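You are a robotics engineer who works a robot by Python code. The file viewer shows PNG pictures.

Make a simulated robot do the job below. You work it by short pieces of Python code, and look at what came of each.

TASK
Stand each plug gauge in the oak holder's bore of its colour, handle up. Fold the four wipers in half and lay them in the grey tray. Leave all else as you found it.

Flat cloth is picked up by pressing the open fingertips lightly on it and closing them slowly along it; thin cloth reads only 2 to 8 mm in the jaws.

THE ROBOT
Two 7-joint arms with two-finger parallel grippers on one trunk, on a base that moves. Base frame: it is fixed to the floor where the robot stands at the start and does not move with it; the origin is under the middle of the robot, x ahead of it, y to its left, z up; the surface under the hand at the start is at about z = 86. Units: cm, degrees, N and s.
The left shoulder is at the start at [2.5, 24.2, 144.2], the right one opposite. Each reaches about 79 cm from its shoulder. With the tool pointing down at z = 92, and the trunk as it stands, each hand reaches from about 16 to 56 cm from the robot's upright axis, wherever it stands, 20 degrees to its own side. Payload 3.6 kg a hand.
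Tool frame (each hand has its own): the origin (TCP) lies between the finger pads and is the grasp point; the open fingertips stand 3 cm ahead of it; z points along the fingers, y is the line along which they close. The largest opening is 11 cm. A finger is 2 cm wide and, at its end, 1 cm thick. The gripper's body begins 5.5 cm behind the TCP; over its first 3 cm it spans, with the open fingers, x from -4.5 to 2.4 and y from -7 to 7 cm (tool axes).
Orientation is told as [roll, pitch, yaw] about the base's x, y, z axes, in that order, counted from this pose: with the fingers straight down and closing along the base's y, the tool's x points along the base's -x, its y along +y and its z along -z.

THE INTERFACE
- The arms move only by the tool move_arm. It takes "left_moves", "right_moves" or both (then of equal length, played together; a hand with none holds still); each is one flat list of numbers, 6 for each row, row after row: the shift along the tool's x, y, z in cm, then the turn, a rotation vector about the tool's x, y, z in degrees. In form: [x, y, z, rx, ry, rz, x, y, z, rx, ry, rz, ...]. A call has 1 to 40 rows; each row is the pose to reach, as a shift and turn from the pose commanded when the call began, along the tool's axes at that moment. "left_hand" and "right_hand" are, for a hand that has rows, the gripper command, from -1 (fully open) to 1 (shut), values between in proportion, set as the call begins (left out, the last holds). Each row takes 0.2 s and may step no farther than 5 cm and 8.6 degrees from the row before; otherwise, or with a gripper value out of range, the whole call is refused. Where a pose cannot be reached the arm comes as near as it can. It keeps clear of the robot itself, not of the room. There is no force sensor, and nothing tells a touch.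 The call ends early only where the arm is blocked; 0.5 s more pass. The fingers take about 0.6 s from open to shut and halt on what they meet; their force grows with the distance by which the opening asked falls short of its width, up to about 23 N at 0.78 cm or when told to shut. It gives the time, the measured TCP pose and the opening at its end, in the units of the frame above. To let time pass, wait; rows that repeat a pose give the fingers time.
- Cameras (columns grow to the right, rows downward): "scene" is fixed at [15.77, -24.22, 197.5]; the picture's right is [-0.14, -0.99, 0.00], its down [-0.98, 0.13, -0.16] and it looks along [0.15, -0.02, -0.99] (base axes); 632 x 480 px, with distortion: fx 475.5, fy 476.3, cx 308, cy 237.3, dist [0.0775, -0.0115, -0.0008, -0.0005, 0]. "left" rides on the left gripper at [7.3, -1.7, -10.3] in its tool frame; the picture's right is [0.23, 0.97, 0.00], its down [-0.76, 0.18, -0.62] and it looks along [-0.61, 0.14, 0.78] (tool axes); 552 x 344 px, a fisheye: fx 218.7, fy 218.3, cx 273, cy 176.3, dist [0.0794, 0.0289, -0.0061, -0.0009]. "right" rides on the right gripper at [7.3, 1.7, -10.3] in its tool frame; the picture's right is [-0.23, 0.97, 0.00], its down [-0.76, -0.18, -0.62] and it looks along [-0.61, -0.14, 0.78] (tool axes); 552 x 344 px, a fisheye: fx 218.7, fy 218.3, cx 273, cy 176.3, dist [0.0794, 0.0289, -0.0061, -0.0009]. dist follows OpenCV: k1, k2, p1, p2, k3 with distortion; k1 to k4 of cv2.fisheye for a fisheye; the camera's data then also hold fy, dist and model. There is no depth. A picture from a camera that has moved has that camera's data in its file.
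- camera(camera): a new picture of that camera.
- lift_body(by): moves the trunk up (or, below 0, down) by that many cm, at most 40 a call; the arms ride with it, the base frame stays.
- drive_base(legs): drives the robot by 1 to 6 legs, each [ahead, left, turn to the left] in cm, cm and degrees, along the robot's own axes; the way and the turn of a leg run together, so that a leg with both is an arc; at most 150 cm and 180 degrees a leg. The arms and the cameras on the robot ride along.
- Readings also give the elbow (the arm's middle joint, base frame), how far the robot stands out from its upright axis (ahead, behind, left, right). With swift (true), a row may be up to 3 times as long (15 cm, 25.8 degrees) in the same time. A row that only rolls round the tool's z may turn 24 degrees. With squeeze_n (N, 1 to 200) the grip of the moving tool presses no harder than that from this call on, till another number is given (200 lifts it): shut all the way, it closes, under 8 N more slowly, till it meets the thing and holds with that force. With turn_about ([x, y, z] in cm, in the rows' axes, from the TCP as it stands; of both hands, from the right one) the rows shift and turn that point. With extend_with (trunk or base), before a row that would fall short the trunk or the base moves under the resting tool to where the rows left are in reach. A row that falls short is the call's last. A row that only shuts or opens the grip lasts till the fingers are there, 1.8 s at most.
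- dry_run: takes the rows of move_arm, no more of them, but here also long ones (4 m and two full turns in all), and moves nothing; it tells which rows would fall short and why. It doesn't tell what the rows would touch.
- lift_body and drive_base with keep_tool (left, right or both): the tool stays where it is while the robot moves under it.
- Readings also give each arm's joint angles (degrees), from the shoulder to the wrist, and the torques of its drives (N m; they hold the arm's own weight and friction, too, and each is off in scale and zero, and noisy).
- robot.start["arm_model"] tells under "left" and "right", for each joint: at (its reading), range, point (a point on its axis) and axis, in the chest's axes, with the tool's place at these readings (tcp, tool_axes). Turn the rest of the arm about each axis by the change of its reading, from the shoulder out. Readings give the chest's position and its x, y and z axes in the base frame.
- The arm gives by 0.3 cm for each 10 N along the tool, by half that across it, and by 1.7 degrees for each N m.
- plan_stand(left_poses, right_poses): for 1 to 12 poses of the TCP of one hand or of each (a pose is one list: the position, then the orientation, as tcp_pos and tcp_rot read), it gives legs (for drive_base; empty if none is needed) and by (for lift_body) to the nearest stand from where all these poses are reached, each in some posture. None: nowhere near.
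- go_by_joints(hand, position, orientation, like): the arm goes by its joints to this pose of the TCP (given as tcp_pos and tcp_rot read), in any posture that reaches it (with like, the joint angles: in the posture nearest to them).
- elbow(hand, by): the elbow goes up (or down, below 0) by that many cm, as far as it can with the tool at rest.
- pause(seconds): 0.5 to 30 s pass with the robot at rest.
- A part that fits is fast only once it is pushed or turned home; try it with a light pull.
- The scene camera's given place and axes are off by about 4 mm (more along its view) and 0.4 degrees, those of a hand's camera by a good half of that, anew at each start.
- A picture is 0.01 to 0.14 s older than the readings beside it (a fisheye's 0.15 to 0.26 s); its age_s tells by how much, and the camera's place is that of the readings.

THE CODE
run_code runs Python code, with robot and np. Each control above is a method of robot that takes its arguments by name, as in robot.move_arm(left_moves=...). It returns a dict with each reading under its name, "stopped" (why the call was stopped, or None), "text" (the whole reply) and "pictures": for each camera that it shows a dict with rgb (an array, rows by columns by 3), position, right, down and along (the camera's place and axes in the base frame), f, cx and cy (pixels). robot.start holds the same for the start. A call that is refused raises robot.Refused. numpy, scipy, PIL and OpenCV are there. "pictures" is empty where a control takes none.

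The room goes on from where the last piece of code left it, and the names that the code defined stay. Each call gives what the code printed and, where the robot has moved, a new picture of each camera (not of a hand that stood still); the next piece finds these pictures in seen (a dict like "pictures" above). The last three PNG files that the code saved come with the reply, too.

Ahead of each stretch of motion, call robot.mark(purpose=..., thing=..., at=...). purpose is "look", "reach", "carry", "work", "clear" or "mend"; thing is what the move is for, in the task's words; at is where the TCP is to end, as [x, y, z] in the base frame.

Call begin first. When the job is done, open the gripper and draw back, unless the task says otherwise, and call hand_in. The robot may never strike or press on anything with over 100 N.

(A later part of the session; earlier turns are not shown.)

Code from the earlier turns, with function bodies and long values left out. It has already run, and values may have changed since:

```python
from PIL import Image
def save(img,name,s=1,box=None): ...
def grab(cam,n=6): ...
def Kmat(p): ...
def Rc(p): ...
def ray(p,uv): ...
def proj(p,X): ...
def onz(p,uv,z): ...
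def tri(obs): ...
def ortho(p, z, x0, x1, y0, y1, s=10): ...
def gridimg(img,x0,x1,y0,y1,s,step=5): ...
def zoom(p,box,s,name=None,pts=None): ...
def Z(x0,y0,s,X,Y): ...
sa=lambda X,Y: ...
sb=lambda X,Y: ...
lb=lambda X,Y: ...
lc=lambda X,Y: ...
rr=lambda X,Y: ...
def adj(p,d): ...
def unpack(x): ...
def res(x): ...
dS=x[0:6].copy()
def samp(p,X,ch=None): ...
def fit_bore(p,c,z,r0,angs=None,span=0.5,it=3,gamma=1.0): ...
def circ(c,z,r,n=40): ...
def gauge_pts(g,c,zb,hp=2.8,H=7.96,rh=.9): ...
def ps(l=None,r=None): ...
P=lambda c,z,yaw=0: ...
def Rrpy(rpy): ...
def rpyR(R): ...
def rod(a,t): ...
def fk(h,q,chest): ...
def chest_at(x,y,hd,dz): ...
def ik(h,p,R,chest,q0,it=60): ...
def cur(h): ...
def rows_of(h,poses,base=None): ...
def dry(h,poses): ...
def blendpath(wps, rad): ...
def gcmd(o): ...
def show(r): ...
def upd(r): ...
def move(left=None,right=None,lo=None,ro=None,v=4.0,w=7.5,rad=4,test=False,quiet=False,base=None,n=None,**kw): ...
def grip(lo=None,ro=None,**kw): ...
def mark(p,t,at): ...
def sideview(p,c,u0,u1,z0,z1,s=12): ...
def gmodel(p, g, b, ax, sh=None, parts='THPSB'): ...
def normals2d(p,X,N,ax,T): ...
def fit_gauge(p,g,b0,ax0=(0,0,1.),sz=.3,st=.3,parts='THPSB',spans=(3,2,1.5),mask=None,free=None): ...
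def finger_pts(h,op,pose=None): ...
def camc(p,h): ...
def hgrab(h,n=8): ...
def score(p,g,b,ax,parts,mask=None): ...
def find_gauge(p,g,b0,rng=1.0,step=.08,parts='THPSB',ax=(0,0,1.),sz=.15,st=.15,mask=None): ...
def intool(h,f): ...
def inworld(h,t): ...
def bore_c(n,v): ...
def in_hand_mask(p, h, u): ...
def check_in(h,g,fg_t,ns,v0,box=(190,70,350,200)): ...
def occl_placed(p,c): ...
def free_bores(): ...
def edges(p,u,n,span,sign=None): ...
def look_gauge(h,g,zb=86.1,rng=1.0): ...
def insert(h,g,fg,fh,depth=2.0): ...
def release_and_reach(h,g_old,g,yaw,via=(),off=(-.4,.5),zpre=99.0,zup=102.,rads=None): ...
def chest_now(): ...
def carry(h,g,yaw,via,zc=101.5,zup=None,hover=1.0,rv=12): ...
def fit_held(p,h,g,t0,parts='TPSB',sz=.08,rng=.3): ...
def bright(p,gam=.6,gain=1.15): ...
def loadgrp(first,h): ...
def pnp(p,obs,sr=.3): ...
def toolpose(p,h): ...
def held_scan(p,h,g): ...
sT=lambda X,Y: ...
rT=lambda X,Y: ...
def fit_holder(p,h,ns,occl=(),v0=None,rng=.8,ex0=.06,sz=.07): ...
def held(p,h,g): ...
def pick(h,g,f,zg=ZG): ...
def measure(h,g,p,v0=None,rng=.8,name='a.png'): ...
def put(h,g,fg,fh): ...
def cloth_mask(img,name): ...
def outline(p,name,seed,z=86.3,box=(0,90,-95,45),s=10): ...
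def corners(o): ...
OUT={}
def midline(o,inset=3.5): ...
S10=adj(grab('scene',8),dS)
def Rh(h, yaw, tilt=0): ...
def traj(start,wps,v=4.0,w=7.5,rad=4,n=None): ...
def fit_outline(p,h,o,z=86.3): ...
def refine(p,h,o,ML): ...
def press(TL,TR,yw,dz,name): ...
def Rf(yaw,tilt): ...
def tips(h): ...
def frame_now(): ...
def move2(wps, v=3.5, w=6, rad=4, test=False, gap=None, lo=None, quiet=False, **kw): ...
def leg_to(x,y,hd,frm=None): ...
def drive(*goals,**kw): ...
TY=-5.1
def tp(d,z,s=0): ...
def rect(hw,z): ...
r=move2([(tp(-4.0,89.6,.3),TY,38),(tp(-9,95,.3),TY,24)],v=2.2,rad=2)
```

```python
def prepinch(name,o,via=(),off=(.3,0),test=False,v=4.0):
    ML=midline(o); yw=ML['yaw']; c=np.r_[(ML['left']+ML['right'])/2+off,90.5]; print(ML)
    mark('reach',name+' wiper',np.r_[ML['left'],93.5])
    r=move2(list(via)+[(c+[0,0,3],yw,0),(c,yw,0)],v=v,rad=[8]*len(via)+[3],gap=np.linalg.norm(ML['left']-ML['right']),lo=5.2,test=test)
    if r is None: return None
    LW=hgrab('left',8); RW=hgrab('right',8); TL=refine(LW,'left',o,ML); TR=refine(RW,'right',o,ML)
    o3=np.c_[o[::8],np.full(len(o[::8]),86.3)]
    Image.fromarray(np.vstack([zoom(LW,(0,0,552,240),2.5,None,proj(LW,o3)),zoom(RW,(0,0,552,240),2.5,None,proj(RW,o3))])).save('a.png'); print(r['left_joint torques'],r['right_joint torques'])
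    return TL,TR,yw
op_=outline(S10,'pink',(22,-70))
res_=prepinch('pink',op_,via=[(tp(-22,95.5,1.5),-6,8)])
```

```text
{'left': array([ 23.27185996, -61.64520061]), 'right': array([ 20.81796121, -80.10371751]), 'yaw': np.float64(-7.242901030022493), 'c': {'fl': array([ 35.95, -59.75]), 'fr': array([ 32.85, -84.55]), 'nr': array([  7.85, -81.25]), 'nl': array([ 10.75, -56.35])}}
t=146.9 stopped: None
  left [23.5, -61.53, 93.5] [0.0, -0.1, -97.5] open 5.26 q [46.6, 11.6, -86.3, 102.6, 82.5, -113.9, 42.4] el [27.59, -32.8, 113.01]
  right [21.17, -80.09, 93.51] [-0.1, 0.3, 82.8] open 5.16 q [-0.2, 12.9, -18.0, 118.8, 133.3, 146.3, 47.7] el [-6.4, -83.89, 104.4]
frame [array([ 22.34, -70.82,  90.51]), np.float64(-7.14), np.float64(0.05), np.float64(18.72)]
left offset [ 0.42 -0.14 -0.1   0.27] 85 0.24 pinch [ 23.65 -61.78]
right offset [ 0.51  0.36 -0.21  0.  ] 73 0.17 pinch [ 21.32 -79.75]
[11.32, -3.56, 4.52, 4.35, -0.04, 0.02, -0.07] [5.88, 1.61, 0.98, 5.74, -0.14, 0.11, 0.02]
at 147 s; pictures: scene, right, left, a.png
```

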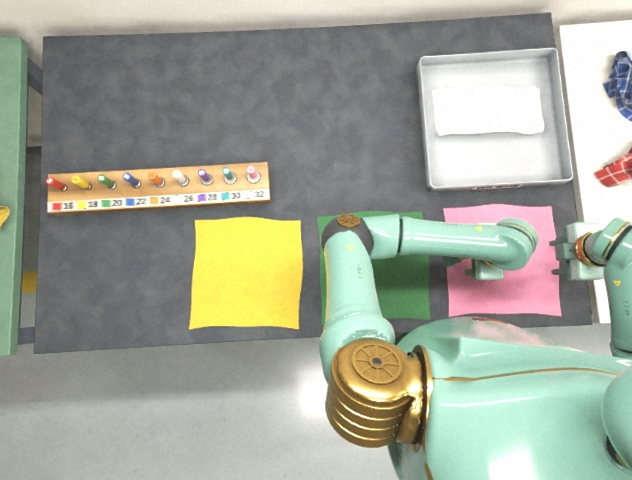

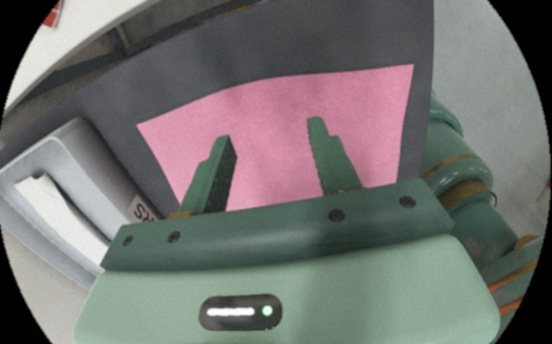

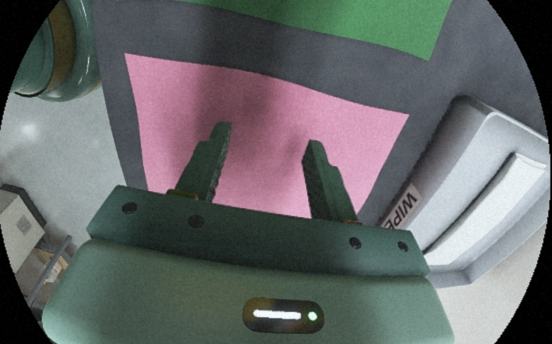

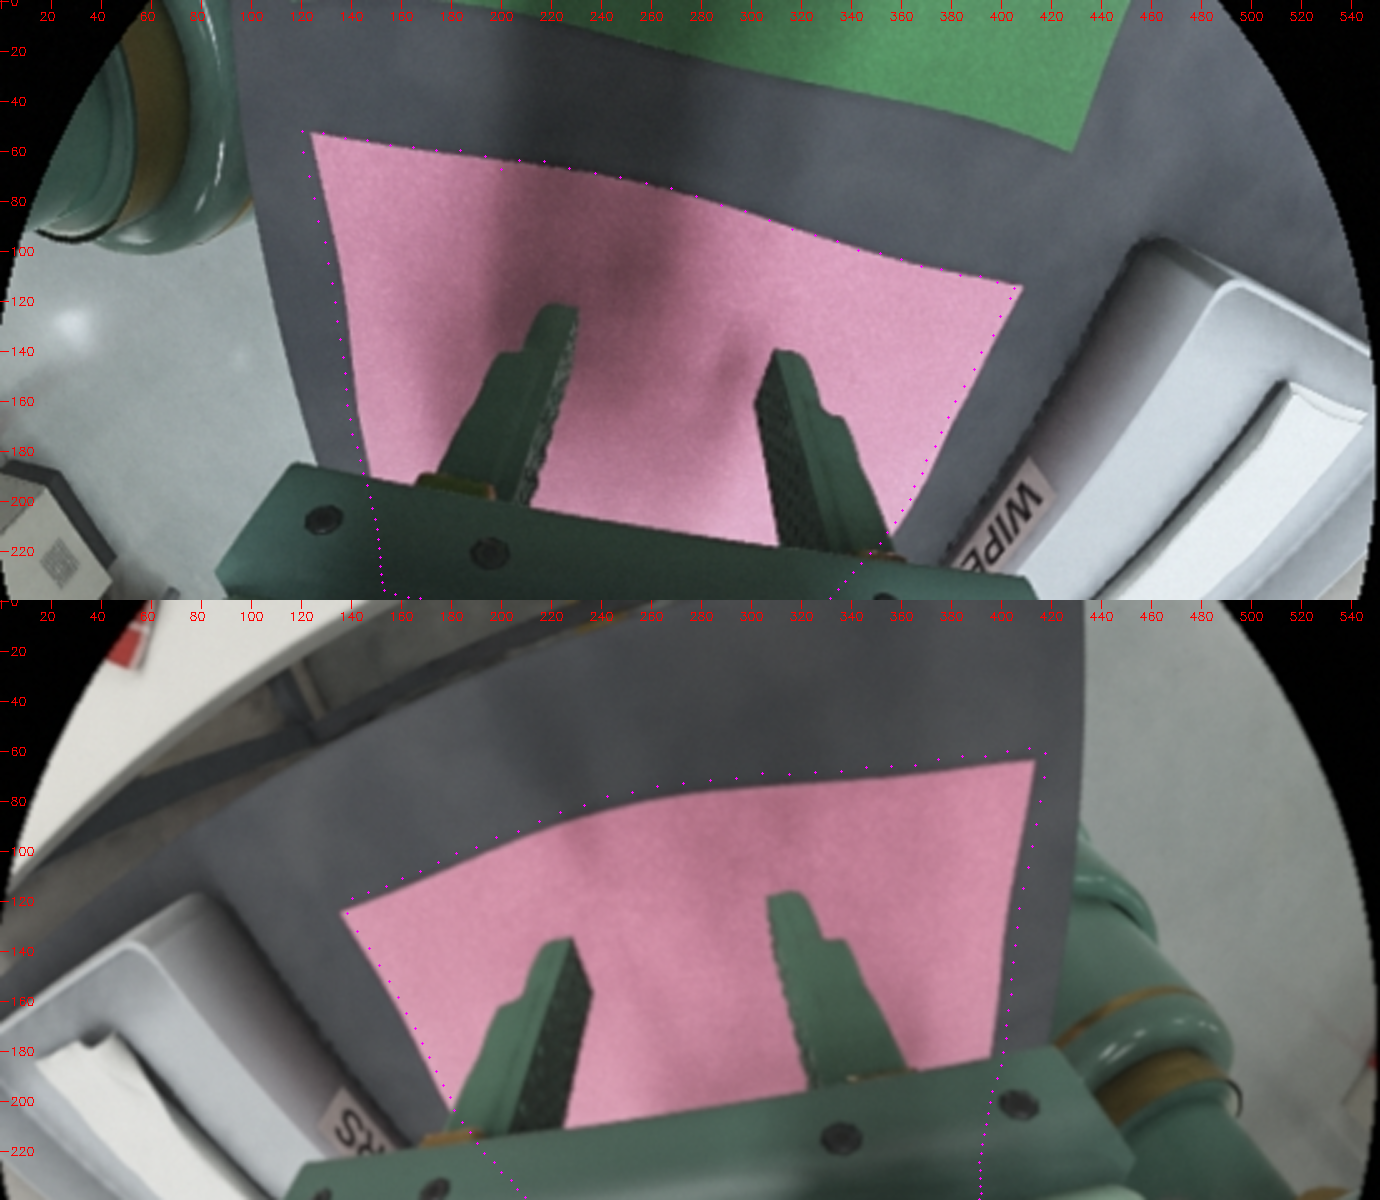

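```python
def pinch(name,TL,TR,yw,dz=(-.18,-.30)):
    r=press(TL,TR,yw,dz,name)
    e=[r['left_tcp_pos'][2]-(TL[2]+3+dz[0]),r['right_tcp_pos'][2]-(TR[2]+3+dz[1])]
    if min(e)<.08: print('no sure touch'); return False
    mark('work',name+' wiper',TL+[0,0,3]); c=[float(np.clip(.27-a,-.3,.2)) for a in e]; c=[a if abs(a)>.06 else 0. for a in c]
    r=upd(robot.move_arm(left_moves=[0,0,c[0],0,0,0],right_moves=[0,0,c[1],0,0,0],left_hand=1,right_hand=1,squeeze_n=7.5))
    left=max(r['left_opening'],r['right_opening']); r=upd(robot.pause(seconds=float(max(.5,left/1.0+.1)))); show(r)
    a=hgrab('left',6); b=hgrab('right',6)
    Image.fromarray(np.vstack([zoom(a,(80,40,460,230),3.5),zoom(b,(80,40,460,230),3.5)])).save('a.png')
    for h,p,T in (('left',a,TL),('right',b,TR)):
        im=ortho(p,T[2],T[0]-16,T[0]+16,T[1]-10,T[1]+10,16); globals()['O'+h]=gridimg(im,-16,16,-10,10,16,step=2)
    Image.fromarray(np.hstack([Oleft,Oright])).save('b.png'); return True
pinch('pink',*res_)
```

```text
t=148.2 stopped: None
  left [23.57, -61.75, 89.35] [0.2, -0.1, -97.6] open 5.26 q [42.9, 10.4, -87.1, 95.2, 74.8, -106.6, 34.9] el [26.01, -33.11, 111.57]
  right [21.3, -79.7, 89.27] [-0.1, 0.3, 82.8] open 5.14 q [-3.7, 5.2, -13.1, 111.5, 135.5, 131.6, 49.4] el [-7.3, -79.6, 103.89]
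aim [ 23.65 -61.78  89.02] [ 21.32 -79.75  88.79]
held off by 0.33 0.48 [9.09, -3.09, 2.6, 3.29, 0.17, 0.36, -0.07] [2.69, 0.5, -0.62, 2.57, 0.12, 0.05, 0.01]
t=154.4 stopped: None
  left [23.58, -61.85, 89.37] [0.3, -0.1, -97.3] open 0.24 q [42.9, 10.3, -87.1, 95.3, 74.8, -106.7, 35.4] el [25.99, -33.2, 111.5]
  right [21.32, -79.69, 89.28] [-0.1, -0.1, 82.7] open 0.36 q [-3.7, 5.6, -13.2, 111.6, 136.2, 131.8, 49.7] el [-7.3, -79.81, 103.9]
at 154 s; pictures: scene, right, left, a.png, b.png
```

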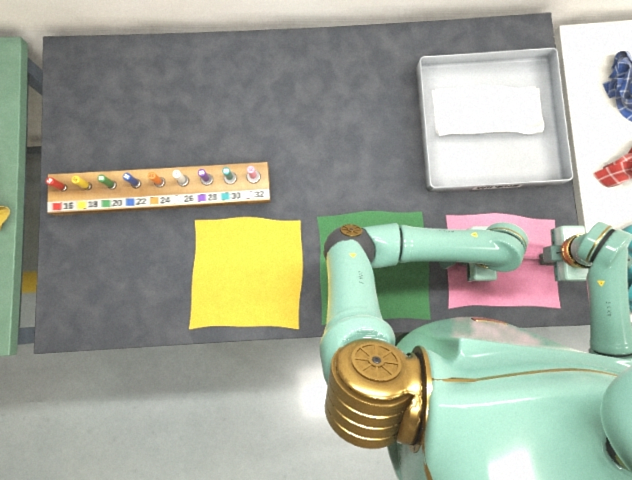

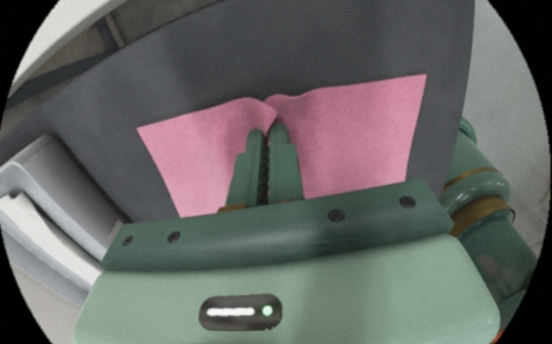

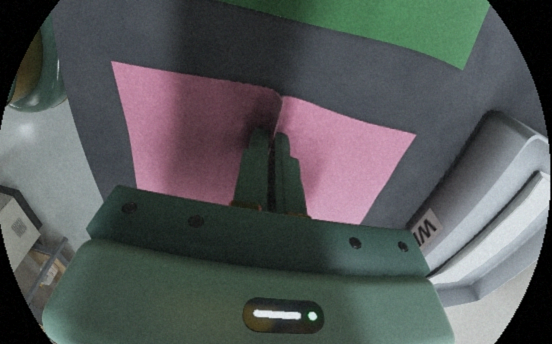

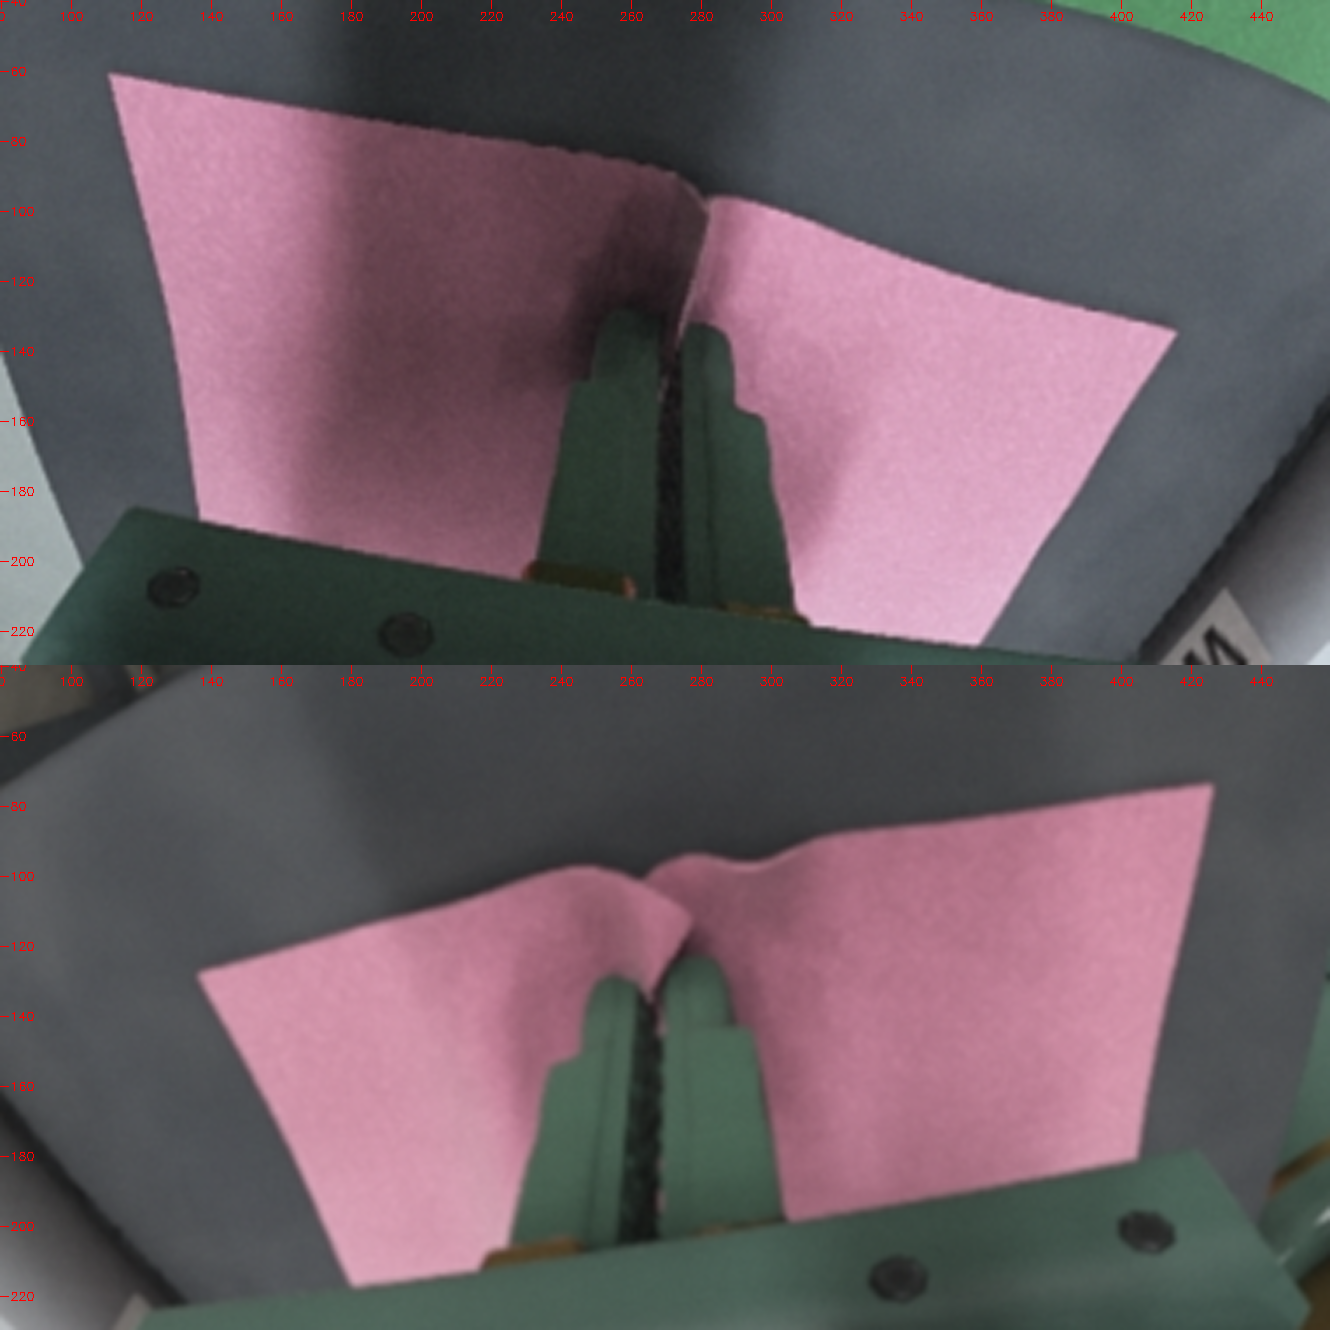

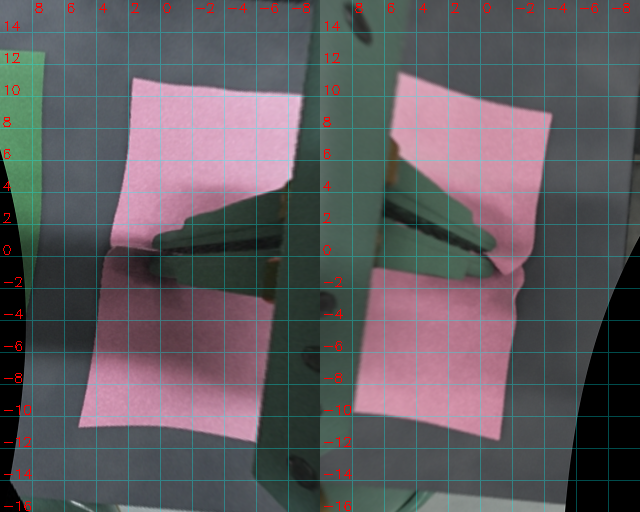

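```python
c,yaw,tilt,g0=frame_now(); print(c,yaw,tilt,g0)
mark('carry','pink wiper',tp(-2.7,91.3))
r=move2([(c+[0,0,13.5],yaw,0),(tp(-17,105,.6),TY,18),(tp(9.3,103.5,.3),TY,40),(tp(9.3,99.2,.3),TY,40)],v=3.2,rad=[4,8,3])
if r:
    LT=hgrab('left',6); RT2=hgrab('right',6); Image.fromarray(np.vstack([zoom(LT,(100,0,460,220),3.3),zoom(RT2,(100,0,460,220),3.3)])).save('a.png')
```

```text
[ 22.46038706 -70.77133058  86.32502742] -7.253201879685306 0.20000023840021808 17.972096975675385
t=159.1 stopped: None
  left [63.61, -65.33, 101.0] [39.8, 0.1, -95.1] open 0.24 q [69.6, -10.5, -77.7, 21.6, 47.2, -57.2, -15.9] el [30.72, -45.91, 124.09]
  right [61.91, -83.37, 101.07] [-39.9, -0.1, 84.9] open 0.24 q [58.7, -11.2, 7.7, 29.6, 156.0, 53.7, 71.5] el [21.4, -78.8, 120.61]
frame [array([ 64.68, -74.52,  98.73]), np.float64(-5.37), np.float64(39.85), np.float64(18.12)]
at 161 s; pictures: scene, right, left, a.png
```

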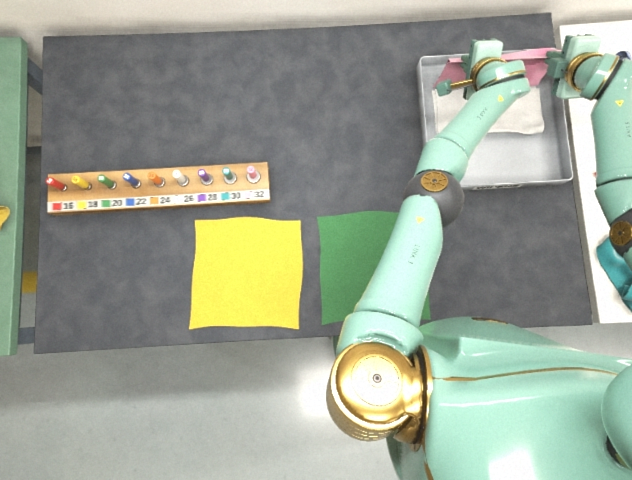

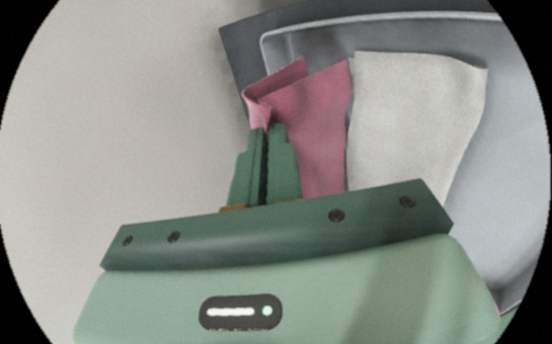

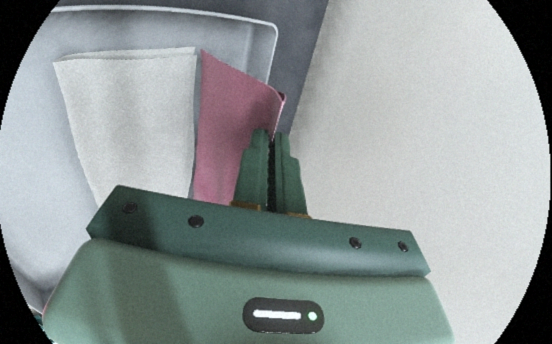

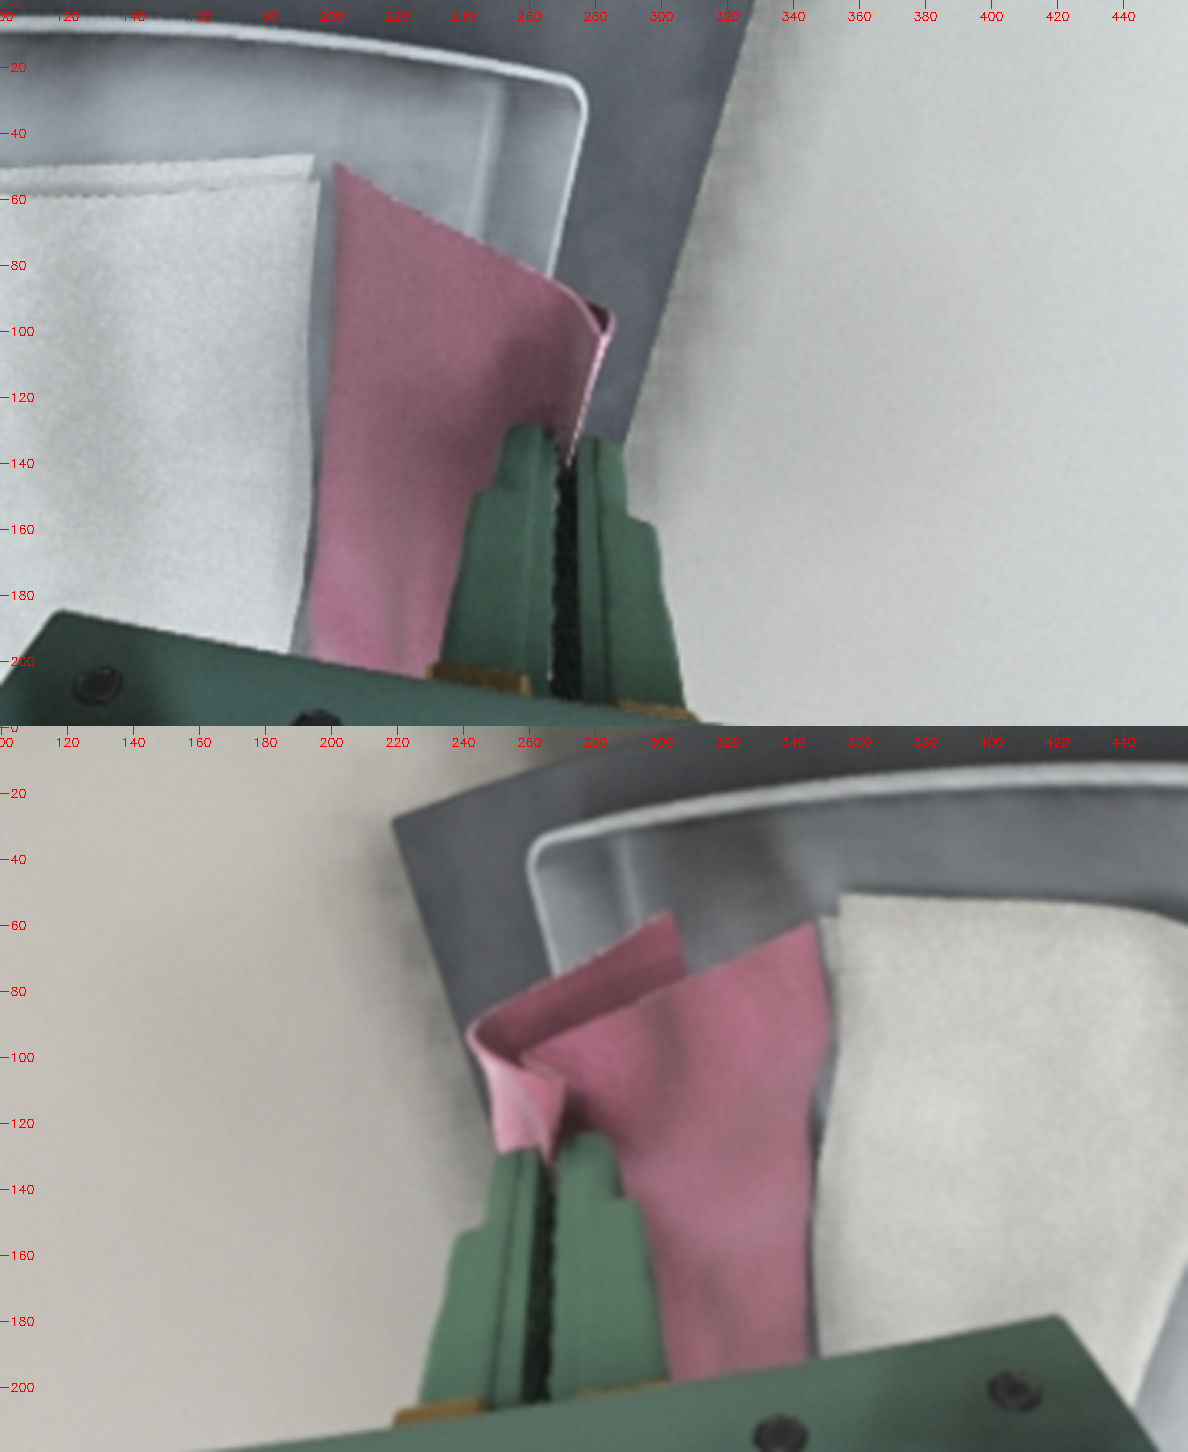

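```python
mark('carry','pink wiper',tp(-3.5,91.7))
r=move2([(tp(8.3,98.55,.3),TY,40),(tp(7.9,97.8,.3),TY,40),(tp(5.9,96.3,.3),TY,40),(tp(-1.6,89.4,.3),TY,40)],v=1.8,rad=[.4,.6,2])
if r:
    LT=hgrab('left',6); RT2=hgrab('right',6); Image.fromarray(np.vstack([zoom(LT,(130,20,490,230),3.3),zoom(RT2,(60,20,420,230),3.3)])).save('a.png')
    zoom(grab('scene',5),(400,30,632,210),5,'c.png')
```

```text
t=163.3 stopped: None
  left [52.55, -64.32, 91.69] [39.9, 0.1, -95.0] open 0.24 q [55.3, 2.5, -85.2, 56.3, 35.0, -72.8, 13.9] el [29.52, -38.39, 116.5]
  right [50.91, -82.33, 91.71] [-39.9, -0.1, 84.9] open 0.24 q [27.6, -11.6, 3.4, 65.8, 158.1, 60.1, 64.3] el [10.4, -75.61, 108.71]
frame [array([ 53.65, -73.49,  89.4 ]), np.float64(-5.2), np.float64(39.9), np.float64(18.09)]
at 163 s; pictures: scene, right, left, a.png, c.png
```

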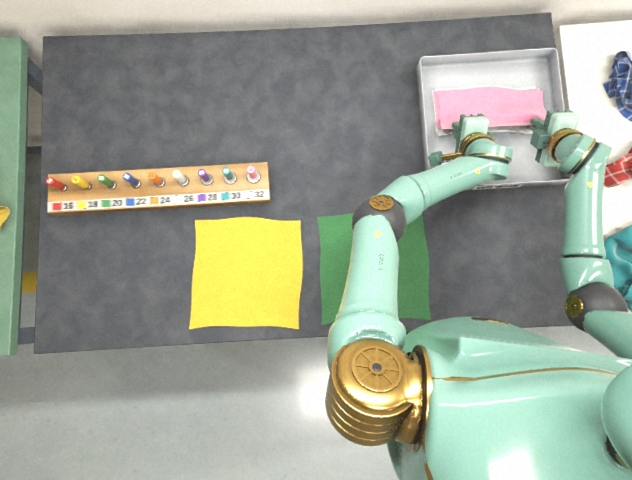

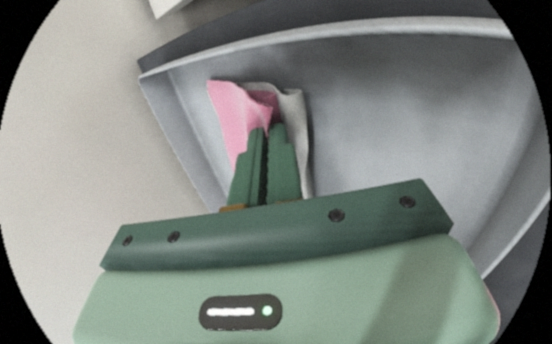

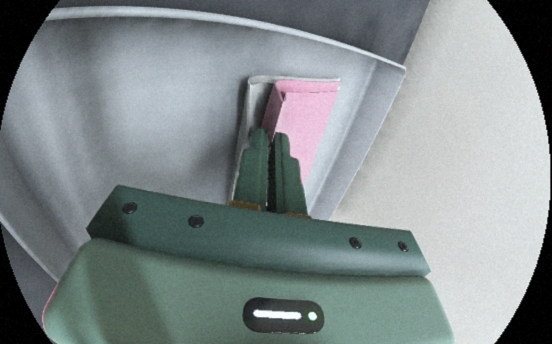

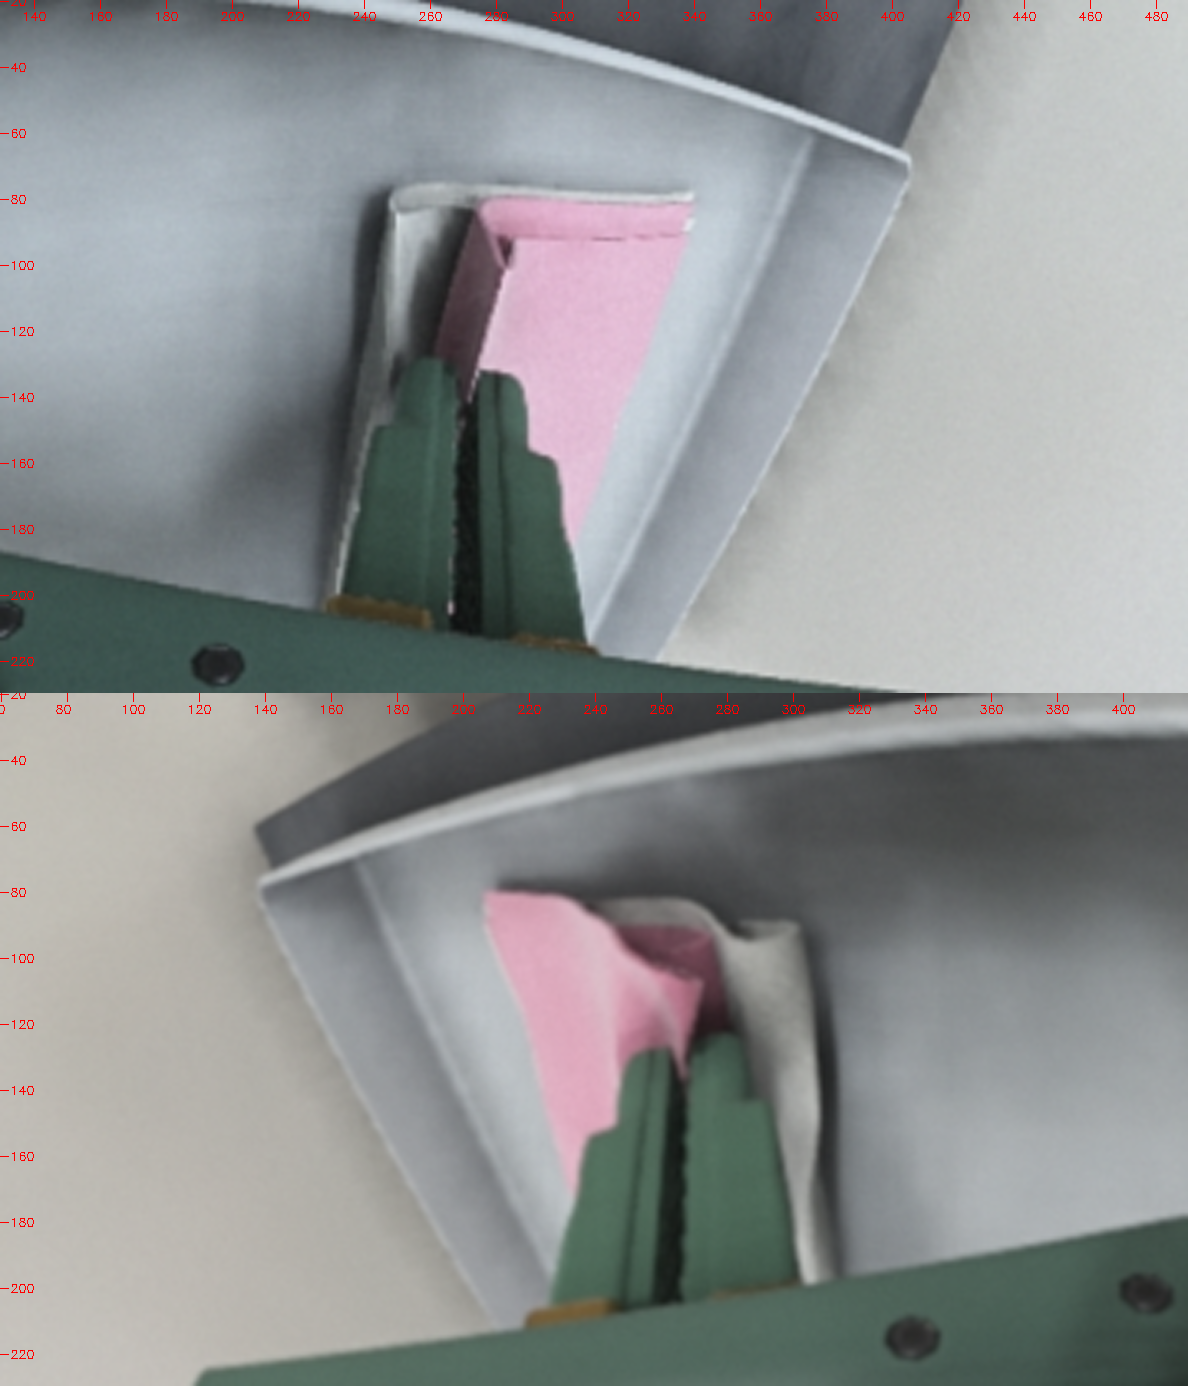

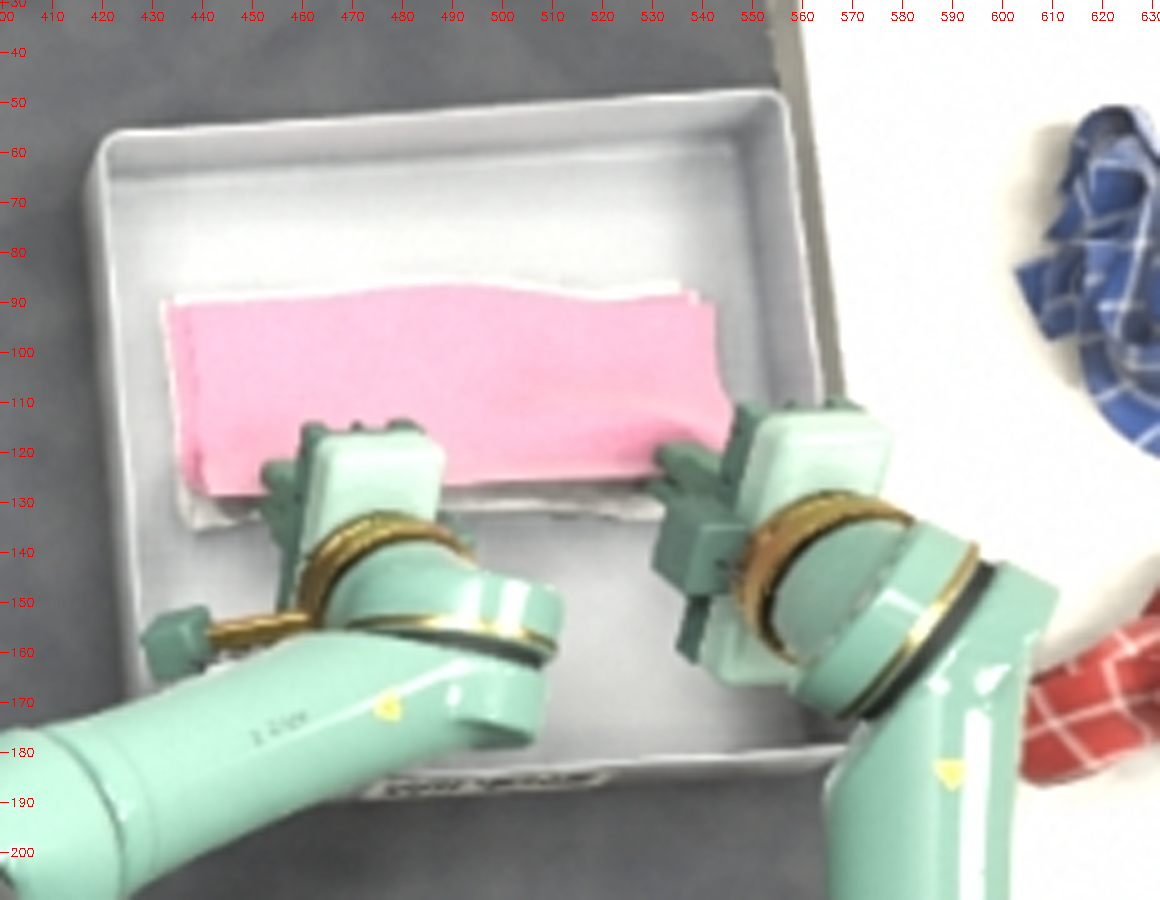

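```python
og=outline(S10,'green',(24,-41)); MG=midline(og); cg=np.r_[(MG['left']+MG['right'])/2+[.4,0],90.5]; print(MG)
via=[(tp(-4.2,90.3,.3),TY,38),(tp(-9,95.5,.3),TY,24),([33,-58,96],-5,5)]
move2(via+[(cg+[0,0,3],MG['yaw'],0),(cg,MG['yaw'],0),(cg-[0,0,4.5],MG['yaw'],0)],v=4.5,rad=3,test=True)
move2([([33,-58,96],-5,5),(cg,MG['yaw'],0),(cg-[0,0,4.5],MG['yaw'],0),(cg+[0,0,9],MG['yaw'],0),([34,-58,104],-5,10)],v=4.8,w=8,rad=1,test=True)
```

```text
{'left': array([ 24.70837104, -35.71454603]), 'right': array([ 23.67105153, -50.57260682]), 'yaw': np.float64(-2.9192206236171163), 'c': {'fl': array([ 37.85, -29.85]), 'fr': array([ 35.85, -54.35]), 'nr': array([ 10.95, -51.95]), 'nl': array([ 13.55, -32.35])}}
rows 16 right hand would fall short: row 12 (row 12: the arm would meet the robot's body; short by 1.0 cm and 0.0 degrees; another posture of the arm reaches the last pose; with extend_with the robot looks for a place from which the rows are in reach)
rows 20 right hand would fall short: row 9 (row 9: the arm would meet the robot's body; short by 3.4 cm and 1.0 degrees; another posture of the arm reaches the last pose; with extend_with the robot looks for a place from which the rows are in reach)
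at 163 s; pictures: scene
```

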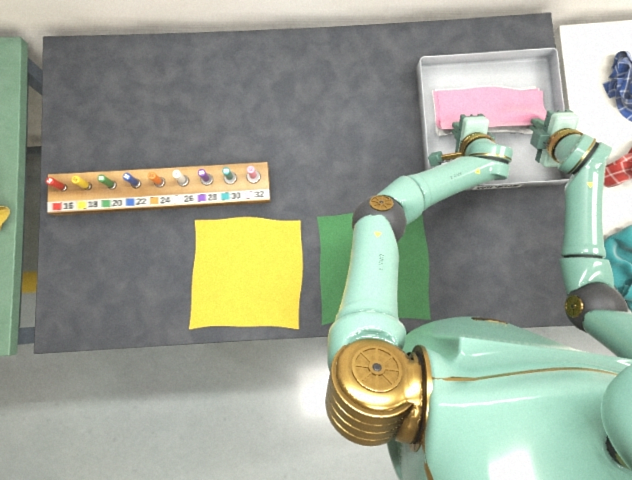

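```python
def letgo(name,wps,o=2.0):
    mark('clear',name+' wiper',wps[-1][0]+[0,0,3])
    r=upd(robot.move_arm(left_moves=[0.]*6,right_moves=[0.]*6,left_hand=gcmd(o),right_hand=gcmd(o),squeeze_n=200))
    return move2(wps,v=3.0,rad=[2]+[5]*(len(wps)-2))
r=letgo('pink',[(tp(-4.3,90.4,.3),TY,38),(tp(-9,95.8,.3),TY,24),([33,-62,96.5],-4,4)])
mark('reach','green wiper',[33,-47,99.5])
r=drive((-3.6,-45,-15.5)); print(frame_now())
og=OUT['green']; MG=midline(og); cg=np.r_[(MG['left']+MG['right'])/2+[.4,0],90.5]; print(MG)
move2([(cg+[0,0,3],MG['yaw'],0),(cg,MG['yaw'],0),(cg-[0,0,4.5],MG['yaw'],0)],v=4.5,rad=3,test=True)
move2([(cg+[0,0,9],MG['yaw'],0),(tp(-18,105,.6),TY,15),(tp(-2,103.5,.3),TY,28),(tp(-2,98,.3),TY,28),(tp(-12,88.8,.3),TY,15)],v=4.5,rad=3,test=True)
ST_=adj(grab('scene',6),dS); zoom(ST_,(400,30,632,210),5,'c.png')
```

```text
t=166.7 stopped: None
  left [33.39, -52.8, 99.49] [4.0, -0.1, -94.2] open 2.04 q [50.5, 29.0, -74.4, 112.6, 90.6, -119.2, 36.3] el [29.9, -23.9, 116.69]
  right [32.07, -71.03, 99.47] [-4.2, -0.1, 85.8] open 1.94 q [23.2, 4.6, -34.4, 105.2, 129.1, 155.1, 53.0] el [6.4, -81.82, 106.81]
frame [array([ 32.94, -61.93,  96.49]), np.float64(-4.11), np.float64(4.1), np.float64(18.27)]
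legs [[-1.7  8.  -1.2]] -> [-3.06, -45.27, -15.7] t 168.0 None
(array([ 33.1987858 , -54.83258611,  96.47768449]), np.float64(-5.343529522807667), np.float64(4.100050148457591), np.float64(18.245073050494266))
{'left': array([ 25.4927133 , -32.17451438]), 'right': array([ 23.70765222, -50.52130654]), 'yaw': np.float64(-5.329136593080642), 'c': {'fl': array([ 37.85, -29.85]), 'fr': array([ 35.65, -54.45]), 'nr': array([ 10.95, -51.95]), 'nl': array([ 13.05, -27.45])}}
rows 8 every row is in reach
rows 21 every row is in reach
at 168 s; pictures: scene, right, left, c.png
```

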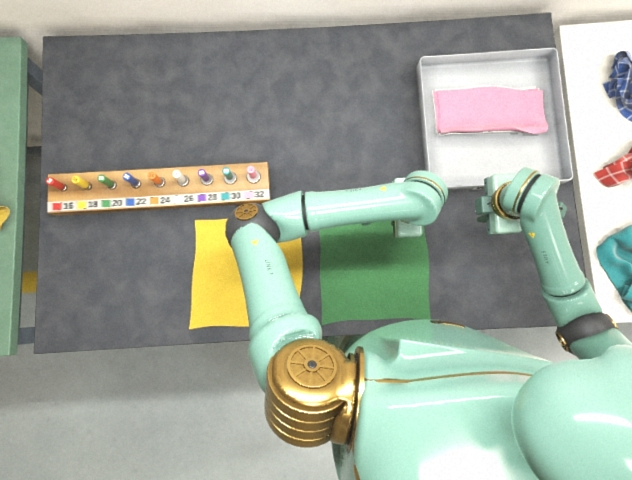

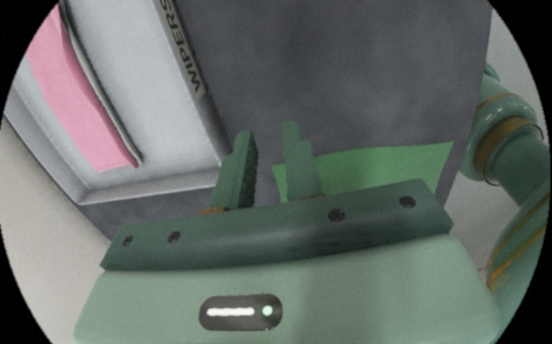

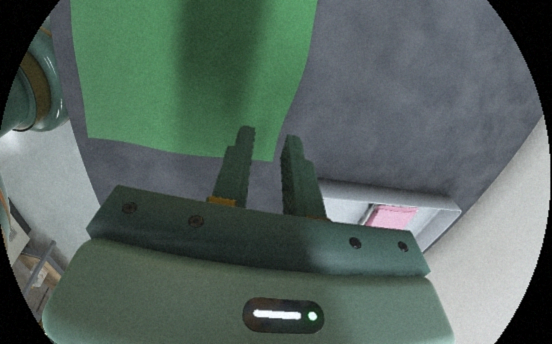

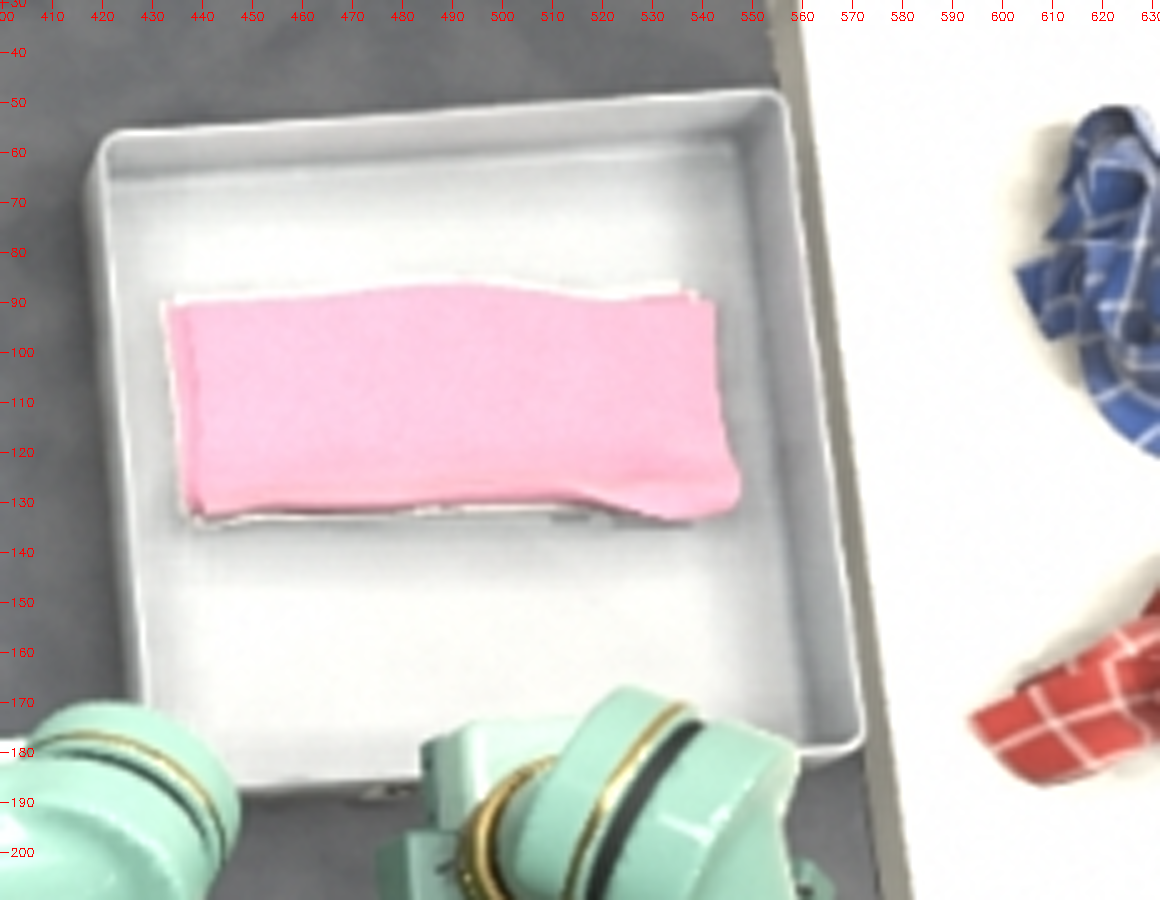

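```python
RP=hgrab('right',8); zoom(RP,(20,0,200,200),6,'c.png')
res_=prepinch('green',og,off=(.4,0))
```

```text
{'left': array([ 25.4927133 , -32.17451438]), 'right': array([ 23.70765222, -50.52130654]), 'yaw': np.float64(-5.329136593080642), 'c': {'fl': array([ 37.85, -29.85]), 'fr': array([ 35.65, -54.45]), 'nr': array([ 10.95, -51.95]), 'nl': array([ 13.05, -27.45])}}
t=170.3 stopped: None
  left [25.87, -32.02, 93.4] [0.0, -0.1, -95.5] open 5.26 q [32.3, 53.0, -75.3, 128.9, 73.0, -101.8, 25.2] el [23.4, -3.6, 117.32]
  right [24.09, -50.37, 93.47] [0.2, 0.0, 84.5] open 5.26 q [13.8, -2.9, -52.6, 101.3, 131.4, 143.4, 78.6] el [2.29, -67.89, 105.1]
frame [array([ 24.97, -41.2 ,  90.44]), np.float64(-5.57), np.float64(-0.1), np.float64(18.43)]
left offset [ 0.39 -0.02 -0.16  0.05] 82 0.23 pinch [ 25.87 -32.19]
right offset [ 0.25  0.09 -0.29  0.03] 72 0.22 pinch [ 23.96 -50.44]
[8.0, 3.59, 4.05, 4.78, -0.03, -0.02, -0.08] [6.08, -5.0, 0.67, 6.09, -0.1, 0.02, 0.05]
at 170 s; pictures: scene, right, left, c.png, a.png
```

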